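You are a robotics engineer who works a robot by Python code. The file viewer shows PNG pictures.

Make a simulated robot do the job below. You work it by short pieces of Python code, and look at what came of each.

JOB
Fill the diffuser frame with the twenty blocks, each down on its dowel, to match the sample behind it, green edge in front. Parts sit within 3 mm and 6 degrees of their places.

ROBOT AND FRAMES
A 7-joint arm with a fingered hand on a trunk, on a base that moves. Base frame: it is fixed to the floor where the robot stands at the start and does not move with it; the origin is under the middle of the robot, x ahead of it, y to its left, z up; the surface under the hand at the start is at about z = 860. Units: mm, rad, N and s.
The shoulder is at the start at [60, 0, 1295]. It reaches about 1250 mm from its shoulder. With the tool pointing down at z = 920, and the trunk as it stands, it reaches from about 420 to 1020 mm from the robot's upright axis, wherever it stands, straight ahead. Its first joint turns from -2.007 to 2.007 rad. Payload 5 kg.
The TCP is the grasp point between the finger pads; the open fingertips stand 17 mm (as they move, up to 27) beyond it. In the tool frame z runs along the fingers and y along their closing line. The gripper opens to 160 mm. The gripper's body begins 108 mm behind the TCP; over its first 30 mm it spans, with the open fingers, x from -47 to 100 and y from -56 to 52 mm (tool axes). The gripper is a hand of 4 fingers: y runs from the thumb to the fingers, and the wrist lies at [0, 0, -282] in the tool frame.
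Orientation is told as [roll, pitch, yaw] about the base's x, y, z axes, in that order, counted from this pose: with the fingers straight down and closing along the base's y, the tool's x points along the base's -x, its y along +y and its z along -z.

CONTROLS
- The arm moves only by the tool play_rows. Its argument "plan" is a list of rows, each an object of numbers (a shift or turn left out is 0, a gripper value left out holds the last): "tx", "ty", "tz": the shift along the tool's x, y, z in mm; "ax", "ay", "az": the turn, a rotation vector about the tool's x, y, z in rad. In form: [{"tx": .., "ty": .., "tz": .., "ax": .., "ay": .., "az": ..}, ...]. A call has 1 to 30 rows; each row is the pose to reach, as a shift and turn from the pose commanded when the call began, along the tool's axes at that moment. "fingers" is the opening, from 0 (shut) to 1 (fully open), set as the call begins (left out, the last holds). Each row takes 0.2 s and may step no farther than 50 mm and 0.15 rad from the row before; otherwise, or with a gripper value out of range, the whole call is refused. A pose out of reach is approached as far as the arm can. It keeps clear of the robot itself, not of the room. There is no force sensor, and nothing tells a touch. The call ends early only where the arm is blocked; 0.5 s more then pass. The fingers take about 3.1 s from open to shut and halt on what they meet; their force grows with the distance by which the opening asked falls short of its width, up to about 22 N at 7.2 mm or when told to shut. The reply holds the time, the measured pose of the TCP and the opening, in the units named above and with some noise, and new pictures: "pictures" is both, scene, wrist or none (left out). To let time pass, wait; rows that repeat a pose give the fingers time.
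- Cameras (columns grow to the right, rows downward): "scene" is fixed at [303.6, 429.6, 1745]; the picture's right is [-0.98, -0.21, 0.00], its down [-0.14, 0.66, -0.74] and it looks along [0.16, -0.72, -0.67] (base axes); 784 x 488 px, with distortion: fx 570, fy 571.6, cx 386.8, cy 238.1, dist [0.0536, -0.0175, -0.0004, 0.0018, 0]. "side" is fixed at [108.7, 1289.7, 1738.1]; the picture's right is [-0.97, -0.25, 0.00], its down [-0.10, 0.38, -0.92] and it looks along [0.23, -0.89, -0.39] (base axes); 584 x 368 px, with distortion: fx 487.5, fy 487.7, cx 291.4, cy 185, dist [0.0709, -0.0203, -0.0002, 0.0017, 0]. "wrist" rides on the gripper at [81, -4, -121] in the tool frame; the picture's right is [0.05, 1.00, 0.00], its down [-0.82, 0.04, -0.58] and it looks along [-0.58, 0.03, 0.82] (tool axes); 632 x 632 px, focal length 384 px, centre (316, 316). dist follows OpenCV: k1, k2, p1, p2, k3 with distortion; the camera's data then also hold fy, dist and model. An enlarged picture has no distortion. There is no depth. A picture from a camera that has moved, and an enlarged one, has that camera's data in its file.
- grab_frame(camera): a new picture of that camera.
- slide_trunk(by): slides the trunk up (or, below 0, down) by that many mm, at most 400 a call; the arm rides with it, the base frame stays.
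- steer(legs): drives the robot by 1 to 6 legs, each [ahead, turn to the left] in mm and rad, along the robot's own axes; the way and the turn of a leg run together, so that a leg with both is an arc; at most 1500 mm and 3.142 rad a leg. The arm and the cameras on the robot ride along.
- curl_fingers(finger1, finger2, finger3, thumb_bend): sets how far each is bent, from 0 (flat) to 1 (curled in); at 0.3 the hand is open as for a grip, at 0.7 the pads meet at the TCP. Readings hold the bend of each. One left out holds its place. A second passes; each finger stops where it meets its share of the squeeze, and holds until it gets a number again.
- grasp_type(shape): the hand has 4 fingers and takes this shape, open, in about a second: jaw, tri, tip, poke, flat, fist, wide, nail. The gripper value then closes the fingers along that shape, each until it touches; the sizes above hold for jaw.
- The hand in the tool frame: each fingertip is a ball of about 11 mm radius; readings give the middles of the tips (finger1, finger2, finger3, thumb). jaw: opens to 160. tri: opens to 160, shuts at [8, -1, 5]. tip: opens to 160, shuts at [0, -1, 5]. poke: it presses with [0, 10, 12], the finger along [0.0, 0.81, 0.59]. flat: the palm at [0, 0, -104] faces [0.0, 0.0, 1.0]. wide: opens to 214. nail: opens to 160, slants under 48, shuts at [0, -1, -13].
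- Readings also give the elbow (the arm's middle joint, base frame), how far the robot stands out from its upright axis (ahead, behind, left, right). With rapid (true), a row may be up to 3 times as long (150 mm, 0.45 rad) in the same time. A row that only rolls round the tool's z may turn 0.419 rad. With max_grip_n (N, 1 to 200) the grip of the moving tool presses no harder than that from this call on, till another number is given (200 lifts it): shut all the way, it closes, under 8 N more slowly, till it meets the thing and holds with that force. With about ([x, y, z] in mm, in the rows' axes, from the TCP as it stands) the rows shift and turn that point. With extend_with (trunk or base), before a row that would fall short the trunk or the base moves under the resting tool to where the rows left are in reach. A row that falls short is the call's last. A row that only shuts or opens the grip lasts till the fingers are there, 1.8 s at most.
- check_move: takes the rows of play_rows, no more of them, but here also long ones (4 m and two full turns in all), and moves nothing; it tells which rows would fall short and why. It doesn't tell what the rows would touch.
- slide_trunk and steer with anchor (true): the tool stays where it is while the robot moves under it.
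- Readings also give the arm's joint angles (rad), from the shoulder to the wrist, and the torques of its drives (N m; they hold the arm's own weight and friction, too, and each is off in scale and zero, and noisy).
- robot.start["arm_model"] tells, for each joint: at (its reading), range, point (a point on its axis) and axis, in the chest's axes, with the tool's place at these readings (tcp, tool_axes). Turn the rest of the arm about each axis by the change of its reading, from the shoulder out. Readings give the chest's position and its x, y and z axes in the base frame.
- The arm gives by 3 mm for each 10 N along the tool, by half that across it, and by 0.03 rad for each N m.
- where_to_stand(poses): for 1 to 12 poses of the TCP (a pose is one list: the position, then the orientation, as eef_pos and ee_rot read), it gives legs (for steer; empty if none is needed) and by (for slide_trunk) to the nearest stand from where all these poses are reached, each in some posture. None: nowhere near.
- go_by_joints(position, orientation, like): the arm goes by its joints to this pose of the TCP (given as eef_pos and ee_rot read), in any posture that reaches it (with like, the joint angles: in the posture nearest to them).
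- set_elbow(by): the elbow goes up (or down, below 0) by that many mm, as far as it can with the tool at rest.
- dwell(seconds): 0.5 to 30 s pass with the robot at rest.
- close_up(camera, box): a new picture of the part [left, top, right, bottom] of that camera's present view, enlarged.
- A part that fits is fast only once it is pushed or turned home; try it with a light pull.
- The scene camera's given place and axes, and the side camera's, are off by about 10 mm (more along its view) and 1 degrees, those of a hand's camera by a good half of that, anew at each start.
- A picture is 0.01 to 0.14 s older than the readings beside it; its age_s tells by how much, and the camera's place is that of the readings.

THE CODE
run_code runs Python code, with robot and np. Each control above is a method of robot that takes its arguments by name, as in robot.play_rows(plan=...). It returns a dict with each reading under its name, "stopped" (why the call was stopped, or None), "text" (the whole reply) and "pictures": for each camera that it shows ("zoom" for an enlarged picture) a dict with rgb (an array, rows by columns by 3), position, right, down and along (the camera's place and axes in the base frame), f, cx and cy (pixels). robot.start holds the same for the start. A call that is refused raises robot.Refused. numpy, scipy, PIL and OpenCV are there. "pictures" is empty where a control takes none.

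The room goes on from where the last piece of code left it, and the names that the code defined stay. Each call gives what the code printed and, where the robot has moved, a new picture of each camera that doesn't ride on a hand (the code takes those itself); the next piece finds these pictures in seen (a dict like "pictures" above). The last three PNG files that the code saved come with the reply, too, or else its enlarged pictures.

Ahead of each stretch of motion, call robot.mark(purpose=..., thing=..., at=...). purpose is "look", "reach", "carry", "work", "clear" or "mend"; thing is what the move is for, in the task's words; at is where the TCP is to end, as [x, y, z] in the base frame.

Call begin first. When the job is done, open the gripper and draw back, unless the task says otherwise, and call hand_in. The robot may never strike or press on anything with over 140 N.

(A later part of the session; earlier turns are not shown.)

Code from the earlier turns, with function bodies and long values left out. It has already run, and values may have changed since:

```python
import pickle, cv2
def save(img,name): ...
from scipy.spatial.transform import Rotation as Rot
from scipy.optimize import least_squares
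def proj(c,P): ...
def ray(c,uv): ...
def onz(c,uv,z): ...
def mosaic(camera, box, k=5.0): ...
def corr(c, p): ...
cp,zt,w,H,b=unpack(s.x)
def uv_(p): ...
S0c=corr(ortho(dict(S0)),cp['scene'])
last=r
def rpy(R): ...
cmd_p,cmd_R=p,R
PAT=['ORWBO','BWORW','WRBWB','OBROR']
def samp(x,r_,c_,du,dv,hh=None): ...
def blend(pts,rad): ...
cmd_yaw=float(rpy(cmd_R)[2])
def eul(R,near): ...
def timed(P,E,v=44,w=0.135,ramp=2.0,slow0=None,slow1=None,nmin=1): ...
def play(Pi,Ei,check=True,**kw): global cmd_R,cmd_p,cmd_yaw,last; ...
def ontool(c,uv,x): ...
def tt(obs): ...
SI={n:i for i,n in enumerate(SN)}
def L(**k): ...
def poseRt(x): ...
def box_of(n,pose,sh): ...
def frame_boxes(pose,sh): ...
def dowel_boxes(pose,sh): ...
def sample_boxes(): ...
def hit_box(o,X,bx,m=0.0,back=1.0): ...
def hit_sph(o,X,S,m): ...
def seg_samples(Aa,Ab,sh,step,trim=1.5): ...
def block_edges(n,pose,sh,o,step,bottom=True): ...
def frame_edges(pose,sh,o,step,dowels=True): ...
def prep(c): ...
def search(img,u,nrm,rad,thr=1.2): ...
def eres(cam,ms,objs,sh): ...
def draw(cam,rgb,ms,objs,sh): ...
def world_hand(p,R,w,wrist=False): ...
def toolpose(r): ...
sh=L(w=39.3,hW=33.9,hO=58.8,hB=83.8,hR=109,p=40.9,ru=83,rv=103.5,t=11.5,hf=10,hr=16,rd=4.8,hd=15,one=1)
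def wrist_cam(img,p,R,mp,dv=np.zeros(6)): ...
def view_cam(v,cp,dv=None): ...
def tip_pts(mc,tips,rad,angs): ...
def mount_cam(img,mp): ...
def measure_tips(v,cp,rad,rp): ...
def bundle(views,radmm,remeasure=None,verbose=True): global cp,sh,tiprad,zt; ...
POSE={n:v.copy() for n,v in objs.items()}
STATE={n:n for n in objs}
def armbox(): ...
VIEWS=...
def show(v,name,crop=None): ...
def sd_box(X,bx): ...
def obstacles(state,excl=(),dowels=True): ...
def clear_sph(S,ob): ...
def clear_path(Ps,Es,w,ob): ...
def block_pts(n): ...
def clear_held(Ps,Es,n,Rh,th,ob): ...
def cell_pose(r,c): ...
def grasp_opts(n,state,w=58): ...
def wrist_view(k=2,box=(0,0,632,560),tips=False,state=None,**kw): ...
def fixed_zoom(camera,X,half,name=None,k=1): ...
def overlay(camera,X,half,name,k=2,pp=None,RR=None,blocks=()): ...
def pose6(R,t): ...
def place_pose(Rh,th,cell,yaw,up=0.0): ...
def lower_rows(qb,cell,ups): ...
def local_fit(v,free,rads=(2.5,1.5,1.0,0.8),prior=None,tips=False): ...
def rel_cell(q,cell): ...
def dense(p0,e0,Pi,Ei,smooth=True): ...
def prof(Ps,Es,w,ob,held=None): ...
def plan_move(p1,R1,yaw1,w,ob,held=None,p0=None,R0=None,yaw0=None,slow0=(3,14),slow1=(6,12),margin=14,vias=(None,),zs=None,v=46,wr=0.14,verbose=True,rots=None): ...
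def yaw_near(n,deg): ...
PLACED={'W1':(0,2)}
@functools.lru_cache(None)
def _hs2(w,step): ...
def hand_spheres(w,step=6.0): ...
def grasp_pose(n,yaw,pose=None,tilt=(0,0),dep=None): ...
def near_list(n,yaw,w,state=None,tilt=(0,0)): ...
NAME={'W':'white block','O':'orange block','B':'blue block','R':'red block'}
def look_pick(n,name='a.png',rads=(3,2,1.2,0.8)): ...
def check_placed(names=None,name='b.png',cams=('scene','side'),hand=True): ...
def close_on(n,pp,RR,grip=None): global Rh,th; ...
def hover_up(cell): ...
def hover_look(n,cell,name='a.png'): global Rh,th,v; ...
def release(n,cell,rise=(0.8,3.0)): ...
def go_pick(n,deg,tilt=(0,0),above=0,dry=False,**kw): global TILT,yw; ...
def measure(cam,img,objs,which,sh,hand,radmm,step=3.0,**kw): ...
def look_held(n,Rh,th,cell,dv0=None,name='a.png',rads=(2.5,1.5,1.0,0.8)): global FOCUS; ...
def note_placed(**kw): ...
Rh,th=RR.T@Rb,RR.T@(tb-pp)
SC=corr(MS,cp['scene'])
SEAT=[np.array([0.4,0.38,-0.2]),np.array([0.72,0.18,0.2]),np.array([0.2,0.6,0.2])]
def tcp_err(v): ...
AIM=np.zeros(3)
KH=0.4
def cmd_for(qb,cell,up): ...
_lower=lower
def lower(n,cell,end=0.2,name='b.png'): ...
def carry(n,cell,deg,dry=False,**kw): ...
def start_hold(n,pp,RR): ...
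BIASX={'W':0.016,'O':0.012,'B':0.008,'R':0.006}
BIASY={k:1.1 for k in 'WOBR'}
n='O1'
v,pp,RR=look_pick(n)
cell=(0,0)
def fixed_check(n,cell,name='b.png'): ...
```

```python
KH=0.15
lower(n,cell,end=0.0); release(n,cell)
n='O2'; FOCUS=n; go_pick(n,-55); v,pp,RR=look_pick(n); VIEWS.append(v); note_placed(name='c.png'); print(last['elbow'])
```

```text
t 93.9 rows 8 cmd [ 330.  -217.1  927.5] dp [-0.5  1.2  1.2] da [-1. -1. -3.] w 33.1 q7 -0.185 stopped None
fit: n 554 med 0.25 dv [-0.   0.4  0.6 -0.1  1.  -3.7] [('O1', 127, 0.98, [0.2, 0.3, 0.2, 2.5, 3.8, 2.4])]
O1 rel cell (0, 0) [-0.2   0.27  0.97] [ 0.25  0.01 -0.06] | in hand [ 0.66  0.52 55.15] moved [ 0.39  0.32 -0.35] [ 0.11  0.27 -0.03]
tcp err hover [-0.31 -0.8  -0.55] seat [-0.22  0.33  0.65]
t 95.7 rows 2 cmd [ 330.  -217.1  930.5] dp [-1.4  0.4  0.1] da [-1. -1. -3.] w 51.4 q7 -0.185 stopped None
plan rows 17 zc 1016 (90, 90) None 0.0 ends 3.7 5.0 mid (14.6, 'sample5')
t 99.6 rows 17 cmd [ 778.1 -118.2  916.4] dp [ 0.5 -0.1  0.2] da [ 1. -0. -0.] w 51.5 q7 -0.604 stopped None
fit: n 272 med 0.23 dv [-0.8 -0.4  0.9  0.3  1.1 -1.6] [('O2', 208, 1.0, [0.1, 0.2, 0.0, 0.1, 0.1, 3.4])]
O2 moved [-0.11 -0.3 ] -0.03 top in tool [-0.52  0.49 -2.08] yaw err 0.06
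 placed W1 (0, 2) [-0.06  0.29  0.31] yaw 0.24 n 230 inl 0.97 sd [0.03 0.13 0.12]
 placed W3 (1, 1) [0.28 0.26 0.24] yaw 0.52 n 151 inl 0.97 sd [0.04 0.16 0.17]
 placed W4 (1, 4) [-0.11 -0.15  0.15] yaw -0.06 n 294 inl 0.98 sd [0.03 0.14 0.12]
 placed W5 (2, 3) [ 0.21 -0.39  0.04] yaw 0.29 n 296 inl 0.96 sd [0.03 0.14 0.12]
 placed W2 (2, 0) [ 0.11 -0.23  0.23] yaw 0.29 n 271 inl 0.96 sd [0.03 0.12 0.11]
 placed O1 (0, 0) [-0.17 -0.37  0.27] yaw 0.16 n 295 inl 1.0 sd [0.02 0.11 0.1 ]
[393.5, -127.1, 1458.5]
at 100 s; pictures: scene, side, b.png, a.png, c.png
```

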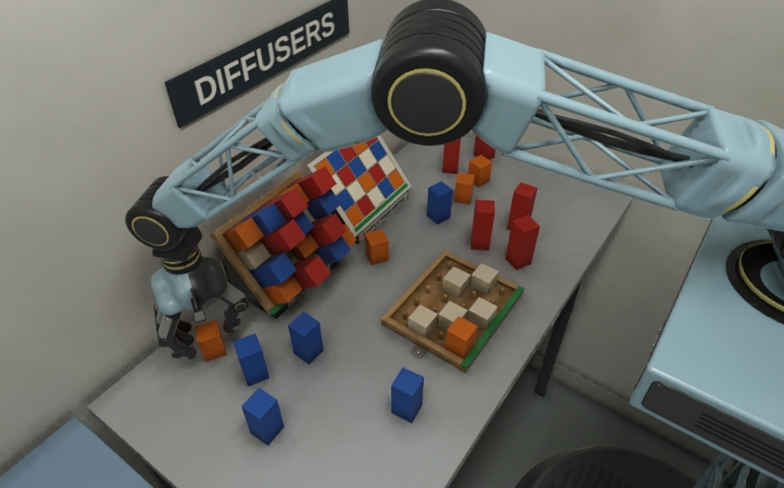

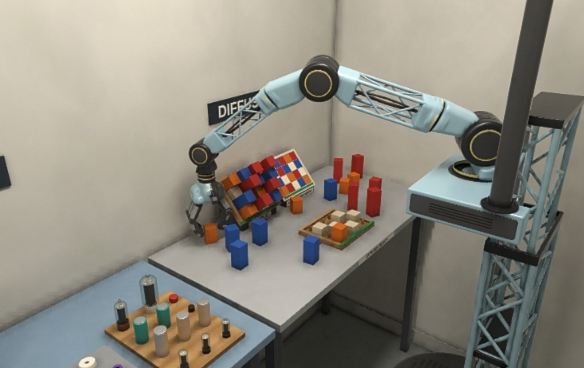

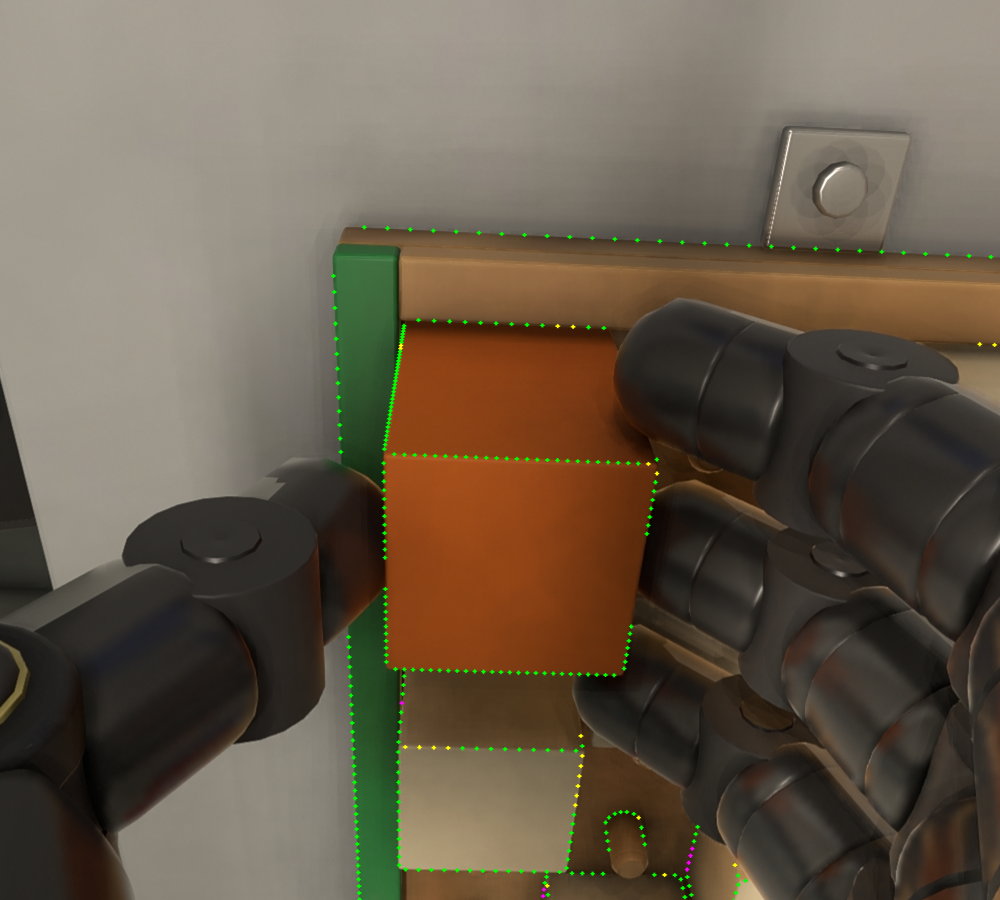

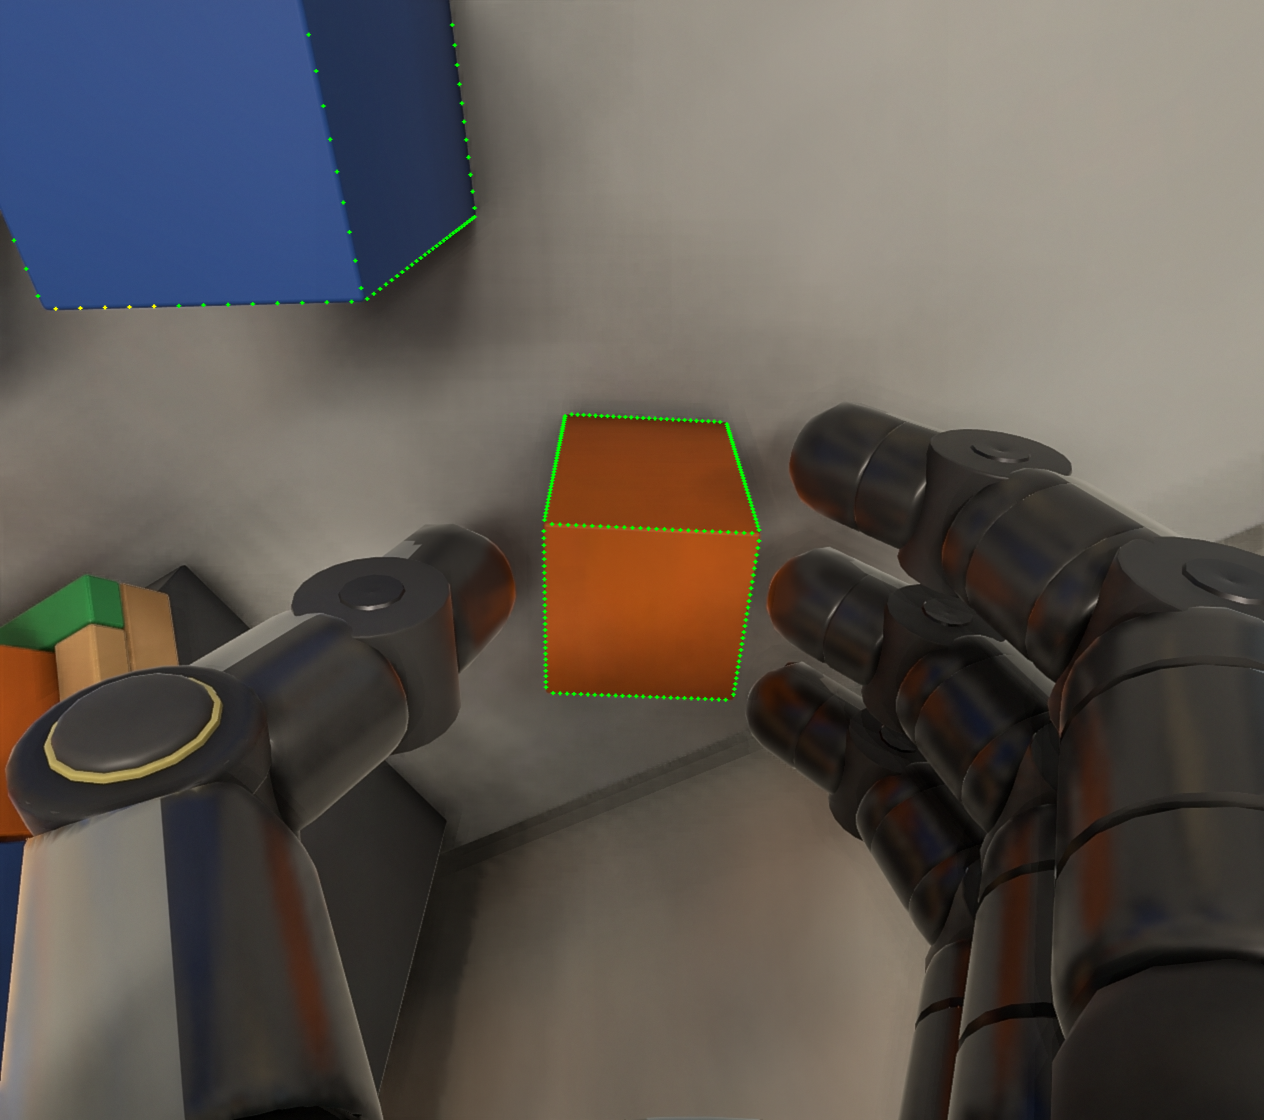

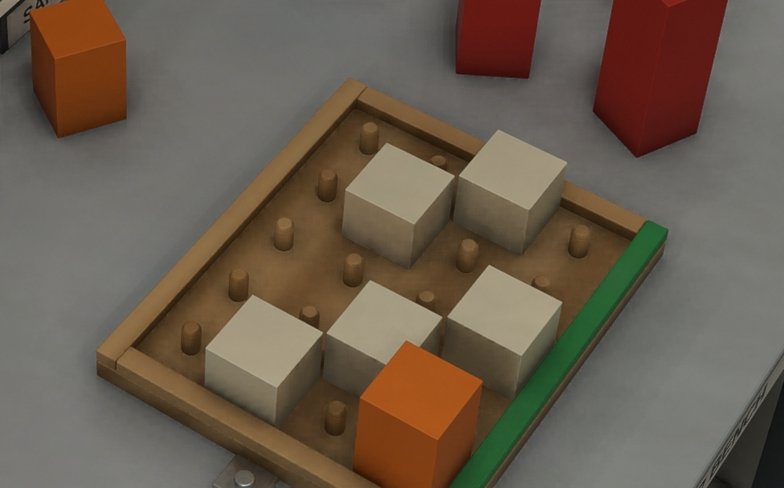

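```python
_fz=fixed_zoom
def fixed_zoom(camera,X,half,name=None,k=1):
    if camera=='scene' and half==98:
        m=prep(mosaic('scene',[370,205,535,385],4.8)); return m
    if camera=='side' and half==62:
        m=prep(mosaic('side',[288,170,386,258],6)); return m
    return _fz(camera,X,half,name,k)
close_on(n,pp,RR); cell=(3,0); carry(n,cell,-112); hover_look(n,cell); VIEWS.append(v); fixed_check(n,cell);
```

```text
t 100.6 rows 3 cmd [ 779.  -118.2  915.5] dp [-0.  -0.1  0.7] da [ 2.  1. -1.] w 35.9 q7 -0.604 stopped None
[[30.0, 28.1, 6.1], [-0.1, 30.3, 6.2], [-29.8, 27.3, 6.1], [0.4, -30.0, 4.2]]
hand clearance at the seat (3.3, 'W2', 0)
plan rows 18 zc 1079 (90, 90) None 0.0 ends 26.5 7.8 mid (18.4, 'sample5')
t 104.7 rows 18 cmd [ 443.5 -263.9  970.4] dp [ 1.1  0.3 -0.9] da [ 1. -3. -1.] w 31.7 q7 -0.147 stopped None
[[29.9, 27.4, 5.1], [-0.6, 31.9, 7.7], [-29.4, 25.2, 5.9], [0.3, -28.8, 5.3]]
fit: n 905 med 0.31 dv [ 0.7 -0.  -0.5  0.9  2.5 -2.1] [('O2', 150, 0.93, [0.1, 0.1, 0.2, 2.4, 1.3, 2.2])]
O2 rel cell (3, 0) [ 0.36 -0.12 42.16] [-0.06  0.58 -0.04] | in hand [ 0.13  0.74 55.76] moved [ 0.13  0.56 -0.44] [ 0.43 -0.06 -0.08]
 fixed cams: [ 0.42 -0.33 41.86] [-0.23  0.51  0.2 ] n 416 inl 0.99
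at 105 s; pictures: scene, side, a.png, b.png
```

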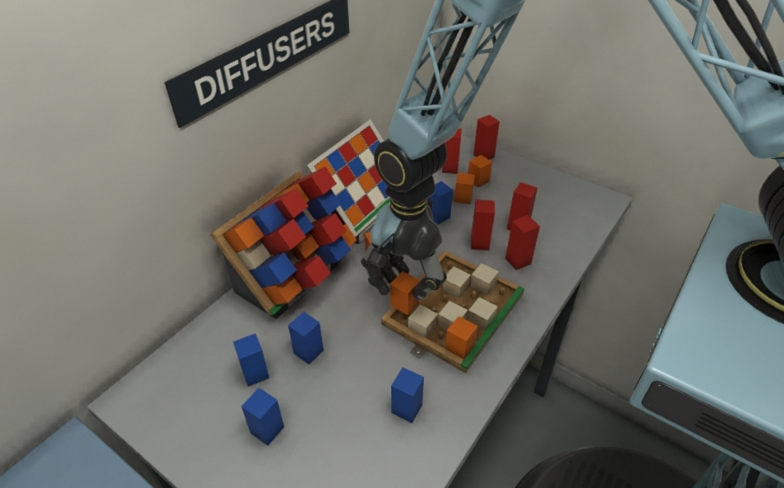

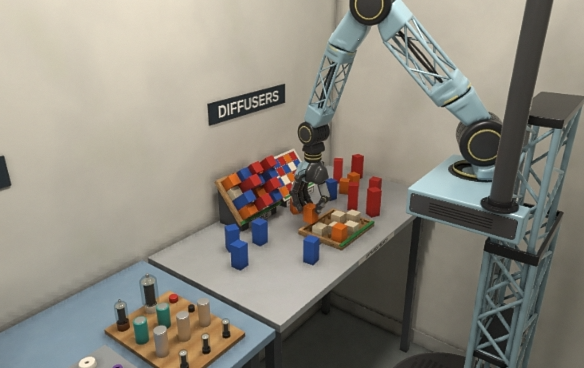

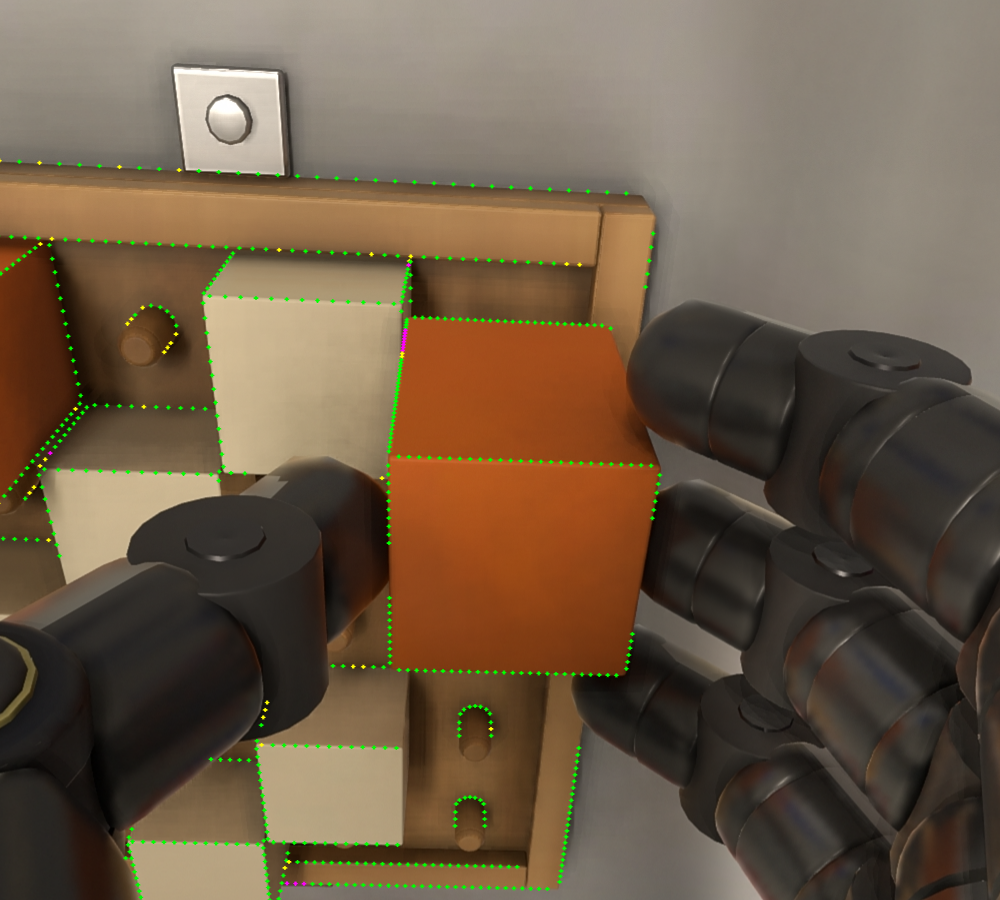

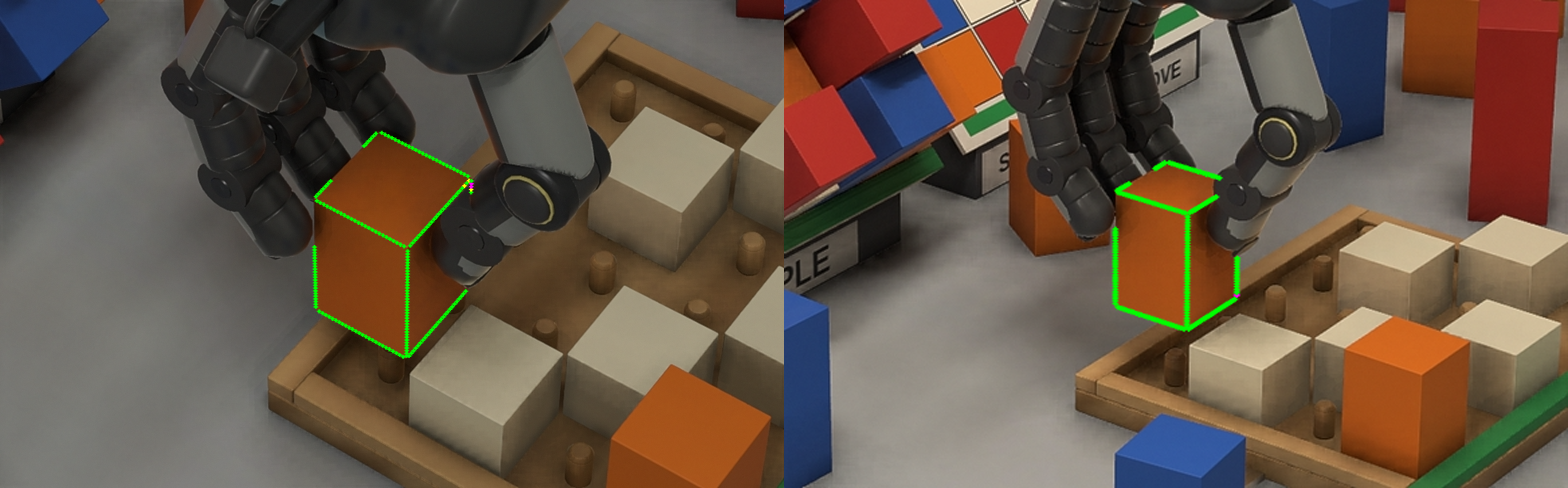

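```python
lower(n,cell,end=0.0); release(n,cell)
n='O4'; FOCUS=n; go_pick(n,-90); v,pp,RR=look_pick(n); VIEWS.append(v); note_placed(name='c.png'); print(last['elbow'])
```

```text
t 106.6 rows 8 cmd [ 442.6 -263.7  927.7] dp [-1.   1.2 -0.4] da [5. 1. 0.] w 33.3 q7 -0.178 stopped None
fit: n 525 med 0.49 dv [ 0.3 -0.9  1.6  6.2  2.1 -3.4] [('O2', 53, 0.47, [0.7, 1.2, 0.6, 4.2, 25.3, 7.5])]
O2 rel cell (3, 0) [-0.56 -0.57  1.05] [ 0.2   0.54 -0.12] | in hand [-0.53  0.8  56.14] moved [-0.67  0.05  0.38] [ 0.36 -0.09 -0.02]
tcp err hover [ 0.23  0.14 -0.49] seat [-0.14  0.32  1.57]
t 108.4 rows 2 cmd [ 442.6 -263.7  930.7] dp [ 0.6  1.2 -0.3] da [ 5. -0. -1.] w 52.6 q7 -0.178 stopped None
plan rows 16 zc 1004 (90, 90) None 0.0 ends 2.8 5.0 mid (20.9, 'R3')
t 111.8 rows 16 cmd [ 385.3 -665.3  916.4] dp [ 0.2  1.3 -0.8] da [3. 1. 3.] w 52.2 q7 -1.004 stopped None
fit: n 627 med 0.33 dv [1.6 0.7 0.9 2.3 2.6 2.7] [('O4', 208, 1.0, [0.0, 0.1, 0.0, 0.1, 0.1, 2.3])]
O4 moved [-0.1  -0.08] -0.02 top in tool [-1.19 -1.48 -2.08] yaw err -0.17
 placed W1 (0, 2) [-0.02  0.2   0.05] yaw 0.23 n 228 inl 0.98 sd [0.03 0.11 0.1 ]
 placed W3 (1, 1) [0.25 0.24 0.11] yaw 0.55 n 152 inl 0.95 sd [0.03 0.14 0.14]
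 placed W4 (1, 4) [-0.05 -0.41 -0.13] yaw 0.01 n 296 inl 0.98 sd [0.02 0.12 0.1 ]
 placed W5 (2, 3) [ 0.3  -0.65 -0.21] yaw 0.29 n 295 inl 0.96 sd [0.03 0.12 0.1 ]
 placed W2 (2, 0) [-0.24 -0.3   0.01] yaw 0.23 n 271 inl 0.99 sd [0.03 0.1  0.09]
 placed O1 (0, 0) [-0.15 -0.44  0.06] yaw 0.23 n 306 inl 1.0 sd [0.02 0.09 0.09]
 placed O2 (3, 0) [0.96 0.08 0.17] yaw 0.75 n 83 inl 0.61 sd [0.15 0.76 0.91]
[236.5, -452.4, 1580.3]
at 112 s; pictures: scene, side, b.png, a.png, c.png
```

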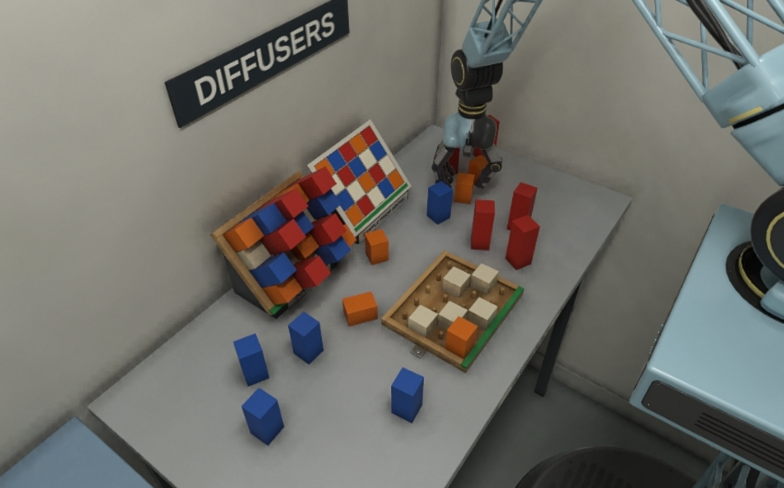

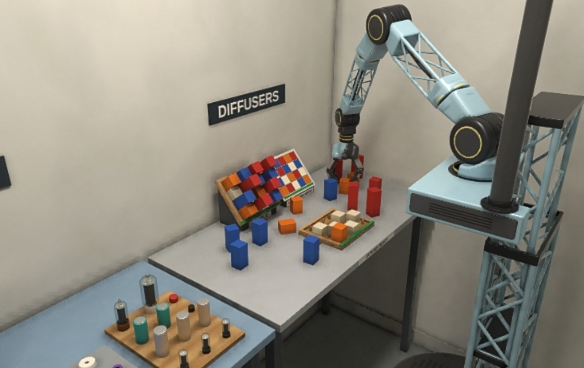

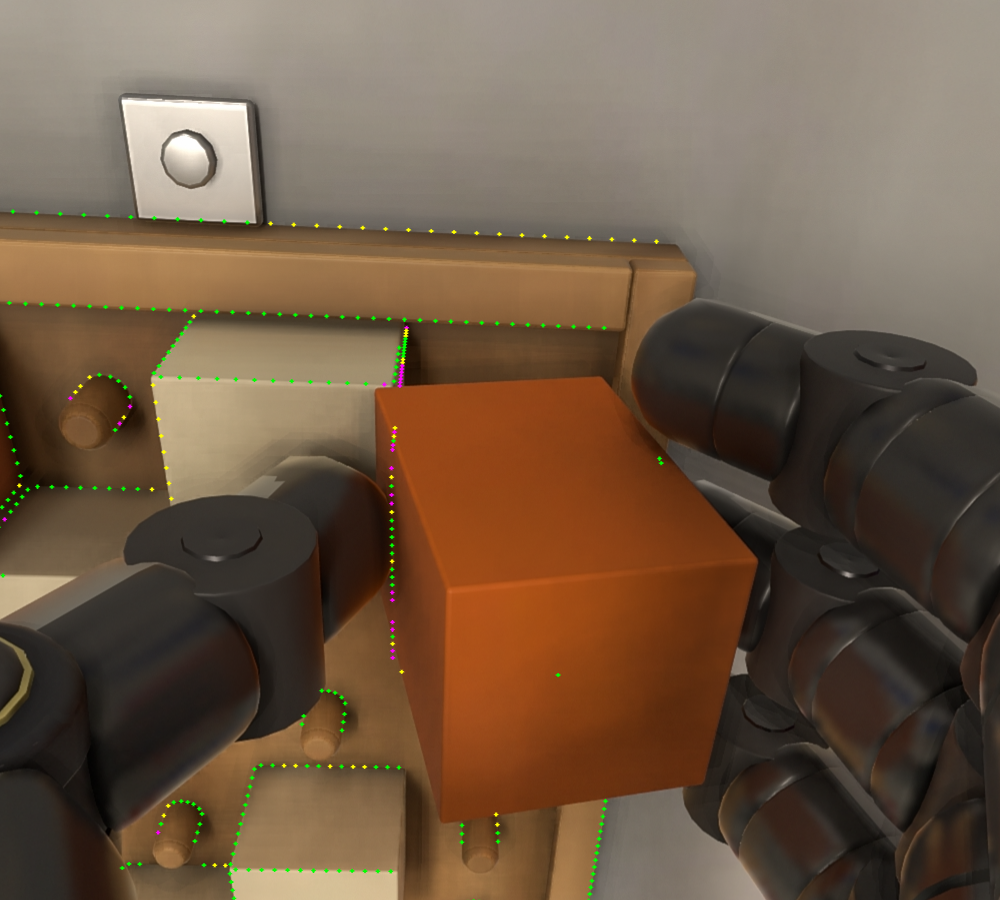

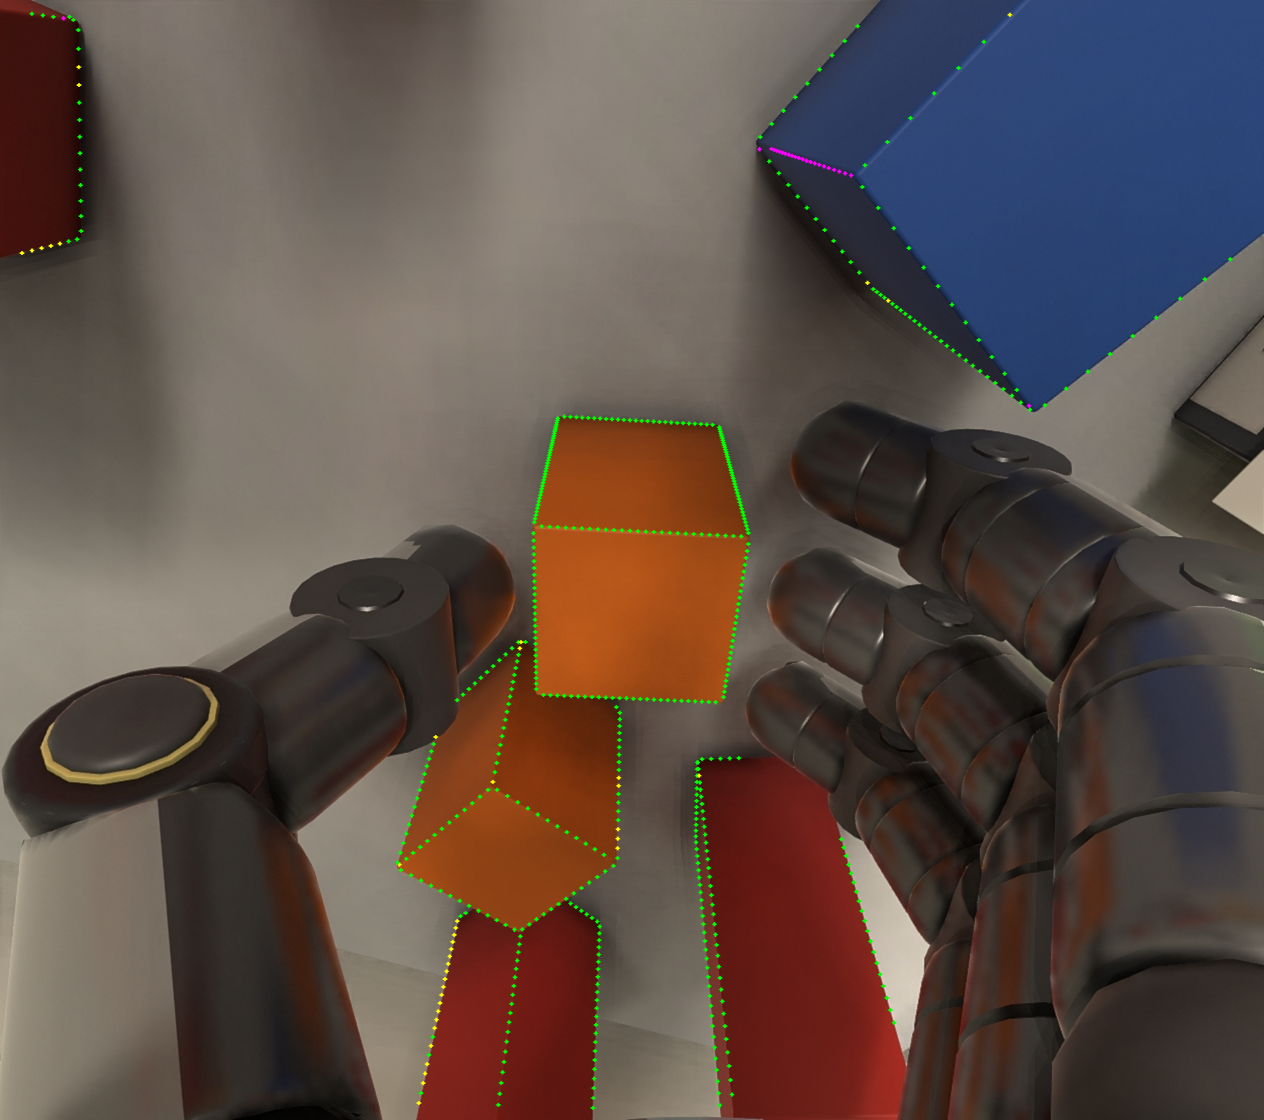

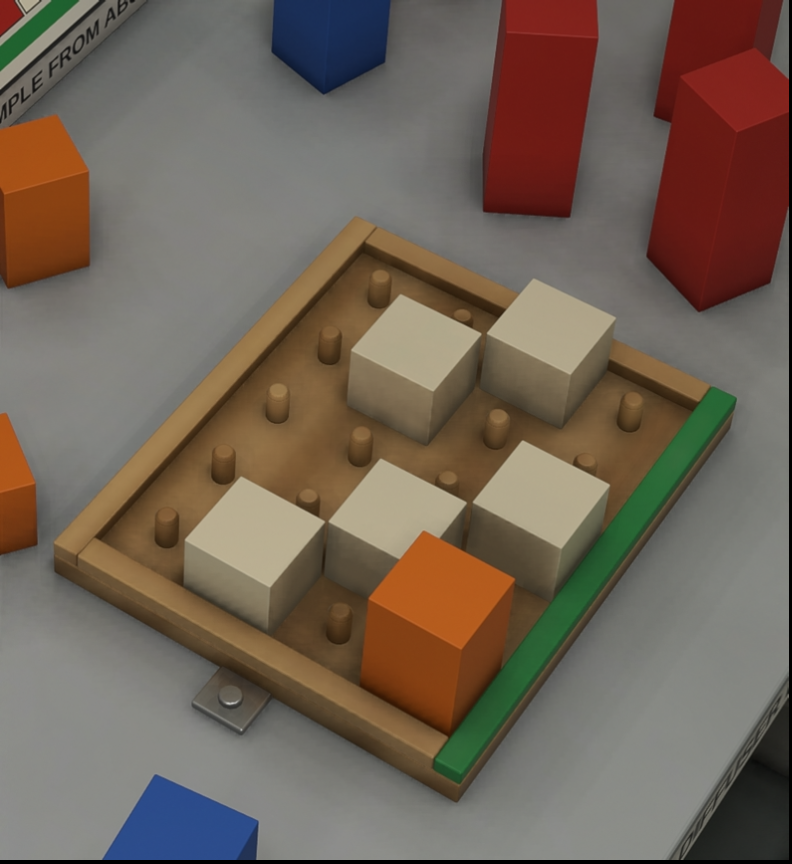

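```python
del PLACED['O2']; SEAT.pop()
X=onz(S0c,[(360,308)],880)[0]; print(X,uv_(X))
z1=_fz('scene',X,60,'a.png'); z2=_fz('side',X,45,'b.png',1.5)
```

```text
[ 532.971 -259.411  880.   ] [[592. -34.]]
at 112 s; pictures: a.png, b.png
```

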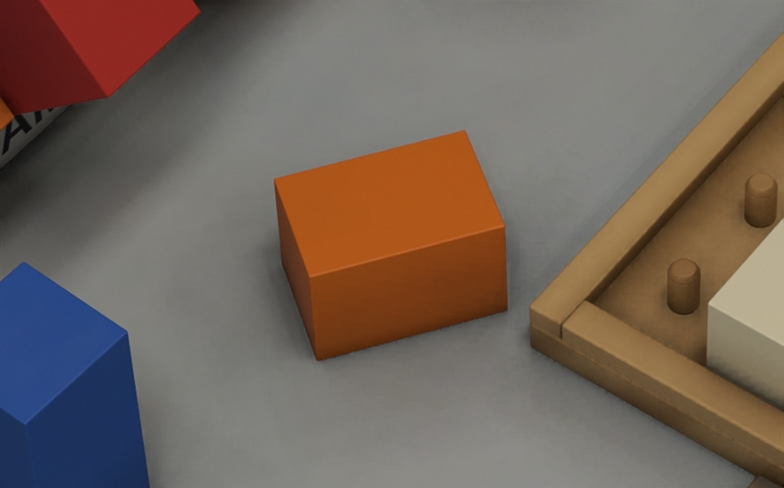

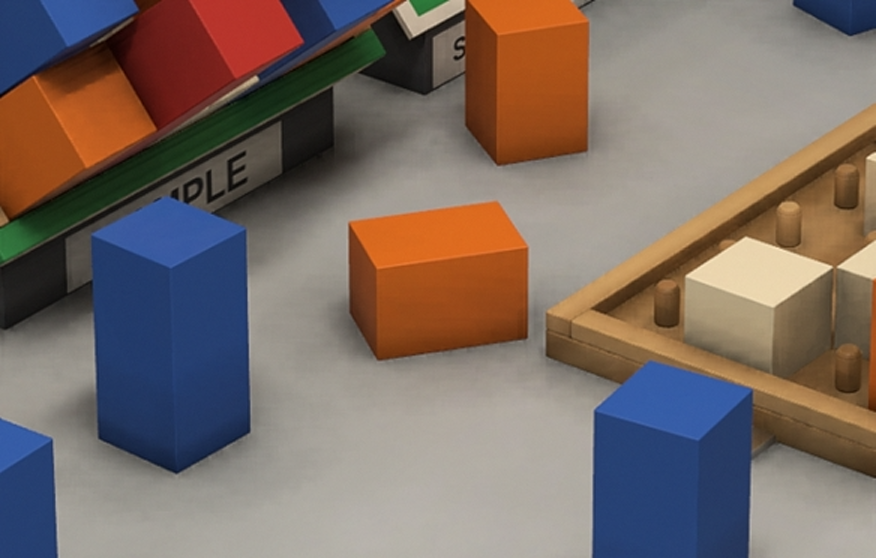

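```python
def fit_lying(q0,rads=(4,2.5,1.5,1.0),extra=()):
    X=q0[:3]+poseRt(q0)[0]@[0,0,30]
    vs=[dict(kind=cam,img=_fz(cam,X,half),hand=world_hand(cmd_p,cmd_R,last['width'])) for cam,half in (('scene',66),('side',49))]
    ob={a:POSE[b_] for a,b_ in STATE.items()}; q=q0.copy()
    for rad in rads:
        ob['O2']=q; mss=[measure(view_cam(v_,cp),v_['img']['g'],ob,['O2'],sh,v_['hand'],rad,step=2,hm=3) for v_ in vs]
        g=lambda x:np.array([x[0],x[1],q0[2],q0[3],q0[4],x[2]])
        s=least_squares(lambda x:np.concatenate([eres(view_cam(v_,cp),ms,{'O2':g(x)},sh) for v_,ms in zip(vs,mss)]),q[[0,1,5]],loss='cauchy',f_scale=0.7,x_scale=[1,1,.03]); q=g(s.x)
    print('lying',q,'n',len(s.fun),'inl',np.mean(abs(s.fun)<1).round(2)); return q
c=corr(z1,cp['scene']); P=onz(c,[(274,180),(465,131),(505,224),(309,276)],zt+sh[0]); print(np.linalg.norm(np.diff(P,axis=0),axis=1))
bot=(P[1]+P[2])/2; top=(P[0]+P[3])/2; psi=np.arctan2(*(top-bot)[1::-1]); print(np.degrees(psi),uv_(bot),uv_(top))
POSE['O2l']=np.array([bot[0],bot[1],zt+sh[0]/2,np.pi/2,0,psi+np.pi/2]); STATE['O2']='O2l'
POSE['O2l']=fit_lying(POSE['O2l'])

src5=r'''
WC=40.0
def schedule(cell):
    c0=cell_pose(*cell); Rf=poseRt(c0)[0]; g=np.arange(-2.5,2.51,0.1); GU,GV=np.meshgrid(g,g,indexing='ij'); nb=[]
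    for k,c in PLACED.items():
        dr,dc=c[0]-cell[0],c[1]-cell[1]
        if max(abs(dr),abs(dc))!=1: continue
        q=POSE[STATE[k]]; d=Rf.T@(q[:3]-c0[:3]); ye=abs(np.radians(rel_cell(q,c)[1][2]))*20
        mu=abs(d[0]-GU)-WC-ye; mv=abs(d[1]-GV)-WC-ye
        nb.append((sh[SI['h'+k[0]]],np.maximum(mu,mv),dr!=0 and dc!=0,k))
    out=[]
    for H in sorted({a[0] for a in nb},reverse=True):
        up=np.min([np.minimum(a[1]+(0.2 if a[2] else 0),2.6) for a in nb if a[0]==H],0); ok=np.ones_like(GU,bool)
        for a in nb:
            if a[0]>H: ok&=a[1]>=0.05
        sc=np.where(ok,up-0.25*np.hypot(GU,GV),-9); i=np.unravel_index(sc.argmax(),sc.shape)
        out.append((H,np.array([GU[i],GV[i],0]),round(float(up[i]),2),[a[3] for a in nb if a[0]==H]))
    return out
def good_fit(v,n,nmin=75):
    m=[a for a in v['ms'] if a[0]==n]
    if not m: return False
    r=eres(view_cam(v,cp),m,{n:POSE[v['state'][n]]},sh); return len(r)>=nmin and np.mean(abs(r)<1.3)>=0.78
def carry(n,cell,deg,dry=False,**kw):
    assert PAT[cell[0]][cell[1]]==n[0] and cell not in PLACED.values()
    ya=POSE['F'][5]; ya+=np.round((np.radians(deg)-ya)/(np.pi/2))*np.pi/2; S=schedule(cell); print('schedule',[(round(a[0]),a[1][:2].round(1).tolist(),a[2],a[3]) for a in S])
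    ph,Rp=place_pose(Rh,th,cell,ya,up=hover_up(cell)); ph=ph-np.mean(SEAT[-6:],0)+poseRt(cell_pose(*cell))[0]@S[0][1]; ob=obstacles(STATE,(n,))
    pf,_=place_pose(Rh,th,cell,ya,up=0); cl=clear_path([pf],[eul(Rp,ya)],50,ob); print('hand clearance at the seat',cl); assert cl[0]>0.5
    Pi,Ei=plan_move(ph,Rp,ya,38,ob,held=(n,Rh,th),slow1=(8,8),**kw)
    if dry: return
    robot.mark(purpose='carry',thing=NAME[n[0]],at=[float(a) for a in ph])
    r=play(Pi,Ei); print(r['fingertips'])
def rows_for(n,cell,steps):
    global AIM
    Ps=[];Es=[]
    for u,a in steps:
        AIM=a; p,R=cmd_for(POSE[STATE[n]],cell,u); Ps.append(p); Es.append(eul(R,cmd_yaw))
    AIM=np.zeros(3); return np.array(Ps),np.array(Es)
def enter(n,cell,name='b.png'):
    """pass the tallest neighbours' top edge, then look"""
    global v,Rh,th,KH
    assert good_fit(v,n),'bad hover fit'
    t,a=rel_cell(POSE[STATE[n]],cell); H,off=schedule(cell)[0][:2]; assert abs(t-off)[:2].max()<5 and abs(a).max()<4
    KH=0.15; Pi,Ei=rows_for(n,cell,[(H+5.5,off),(H+2.5,off),(H-1,off),(H-5,off)]); dv0=v['dv']*0.5; th0=th.copy()
    robot.mark(purpose='carry',thing=NAME[n[0]],at=[float(x) for x in Pi[-1]+[0,0,5-H]])
    play(Pi,Ei); v,Rh,th=look_held(n,Rh,th,cell,dv0=dv0,name=name); print('tcp err',tcp_err(v).round(2))
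    assert good_fit(v,n) and abs(th-th0)[2]<1.3 and rel_cell(POSE[STATE[n]],cell)[0][2]<H-3,'caught on an edge?'
def seat(n,cell,end=-0.2,name='b.png'):
    global v,Rh,th,KH
    assert good_fit(v,n); t,a=rel_cell(POSE[STATE[n]],cell); h=t[2]; steps=[]; Z=np.zeros(3); S=schedule(cell); prev=S[0][1]
    for H,off,_,_ in S:
        if H>h-3: prev=off; continue
        z=steps[-1][0] if steps else h
        if z-H>30: steps+=[(z-6,prev*0.7+off*0.3),(z-16,prev*.3+off*.7),((z-16+H+5)/2,off)] if z-H>40 else [(z-8,(prev+off)/2)]
        elif z-H>15: steps+=[(z-5,prev*.5+off*.5),((z-5+H+4)/2,off)]
        steps+=[(H+4,off),(H-2,off)]; prev=off
    z=steps[-1][0] if steps else h
    k=int(np.ceil((z-19)/11))+(0 if steps else 1)
    for i in range(1,k+1): f=i/k; f2=f if steps else f**1.3; steps.append((z+(19-z)*f2,prev*max(0,1-1.3*f)))
    steps+=[(15,Z),(11,Z),(6,Z),(2,Z),(end,Z)]
    KH=0.5; Pi,Ei=rows_for(n,cell,steps); dv0=v['dv'].copy(); th0=th.copy(); e0=tcp_err(v)
    robot.mark(purpose='carry',thing=NAME[n[0]],at=[float(x) for x in Pi[-1]])
    play(Pi,Ei); v,Rh,th=look_held(n,Rh,th,cell,dv0=dv0,name=name); print('tcp err before',e0.round(2),'seat',tcp_err(v).round(2))
    t,a=rel_cell(POSE[STATE[n]],cell)
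    assert good_fit(v,n) and t[2]<2.0 and abs(t[:2]).max()<1.8 and abs(a).max()<3,'not seated?'
    SEAT.append(tcp_err(v))
def note_placed(name='c.png',**kw):
    out=check_placed(name=name,**kw)
    for k,q in out.items():
        t,a=rel_cell(q,PLACED[k])
        if abs(t).max()<1.2 and abs(a[2])<2 and QUAL[k][0]>130 and QUAL[k][1]>0.88:
            c=cell_pose(*PLACED[k]); d=ray(SC,proj(SC,q[:3]))[0]; q=q.copy(); q[:3]+=d*(c[2]-q[2])/d[2]*0.8; q[2]=c[2]; POSE[STATE[k]]=q
        elif QUAL[k][1]<0.75: print('   !!! check',k)
QUAL={}
def check_placed(names=None,name='b.png'):
    names=names or list(PLACED); X=cell_pose(1.5,2)[:3]+[0,0,40]
    vs=[dict(kind=cam,img=fixed_zoom(cam,X,half),state=dict(STATE),hand=world_hand(cmd_p,cmd_R,last['width'])) for cam,half in (('scene',98),('side',62))]
    out={}
    for k in names:
        q=POSE[STATE[k]].copy(); qp=cell_pose(*PLACED[k]); qp[5]+=np.round((q[5]-qp[5])/(np.pi/2))*np.pi/2
        for rad in (1.5,0.9):
            ob={a:POSE[b_] for a,b_ in STATE.items()}; ob[k]=q
            mss=[measure(view_cam(v_,cp),v_['img']['g'],ob,[k],sh,v_['hand'],rad,step=2,hm=4) for v_ in vs]
            def f(x):
                qq=np.array([x[0],x[1],x[2],0,0,x[3]]); return np.r_[np.concatenate([eres(view_cam(v_,cp),ms,{k:qq},sh) for v_,ms in zip(vs,mss)]),(x-qp[[0,1,2,5]])/[2,2,3,.05]]
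            s=least_squares(f,q[[0,1,2,5]],loss='cauchy',f_scale=0.7,x_scale=[1,1,1,.03]); q=np.array([*s.x[:3],0,0,s.x[3]])
        t,a=rel_cell(q,PLACED[k]); out[k]=q; QUAL[k]=(len(s.fun)-4,np.mean(abs(s.fun)<1))
        print(' placed',k,PLACED[k],t,'yaw',a[2],'n',len(s.fun)-4,'inl',QUAL[k][1].round(2))
    if name: save(vs[0]['img']['rgb'],name)
    return out
'''
exec(src5); open('lib5.py','w').write(src5)
close_on(n,pp,RR); cell=(1,2); carry(n,cell,-22); hover_look(n,cell); VIEWS.append(v); fixed_check(n,cell)
u=proj(view_cam(dict(v,img=dict(f=383.7,cx=316,cy=316)),cp),POSE['O2l'][:3])[0]; print(u)
save(robot.grab_frame(camera='wrist')['pictures']['wrist']['rgb'],'c.png')
```

```text
[59.462 38.391 59.752]
31.901622217626073 [[574. -58.]] [[609.  -9.]]
lying [ 508.004 -274.597  879.963    1.571    0.       2.124] n 402 inl 0.94
t 112.8 rows 3 cmd [ 384.1 -666.5  915.5] dp [ 0.8 -0.3 -0.2] da [3. 4. 6.] w 35.3 q7 -1.007 stopped None
[[30.2, 26.7, 6.9], [0.8, 29.2, 6.1], [-29.7, 26.2, 5.8], [0.0, -30.1, 3.2]]
schedule [(34, [0.4, -0.3], 1.19, ['W1', 'W3', 'W5'])]
hand clearance at the seat (1.0, 'O1', 0)
plan rows 17 zc 1043 (90, 90) None 0.0 ends 10.8 7.9 mid (18.2, 'R3')
t 116.7 rows 17 cmd [ 337.3 -309.5  970.4] dp [ 1.4 -0.4 -0. ] da [-0.  4.  1.] w 33.3 q7 -1.353 stopped None
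[[29.8, 26.2, 6.1], [0.0, 30.1, 7.0], [-30.1, 25.0, 6.4], [0.6, -29.7, 4.8]]
fit: n 882 med 0.39 dv [ 1.   0.4 -0.3 -1.3  2.7  1. ] [('O4', 154, 0.81, [0.1, 0.1, 0.2, 2.0, 1.4, 2.4])]
O4 rel cell (1, 2) [ 0.17 -0.74 42.37] [-0.25  0.92  0.11] | in hand [ 0.25  0.01 55.7 ] moved [ 0.25 -0.17 -0.5 ] [ 0.12  0.8  -0.04]
 fixed cams: [ 0.35 -0.46 42.28] [-0.27  0.61  0.03] n 226 inl 0.98
[426.712 396.985]
at 117 s; pictures: scene, side, a.png, b.png, c.png
```

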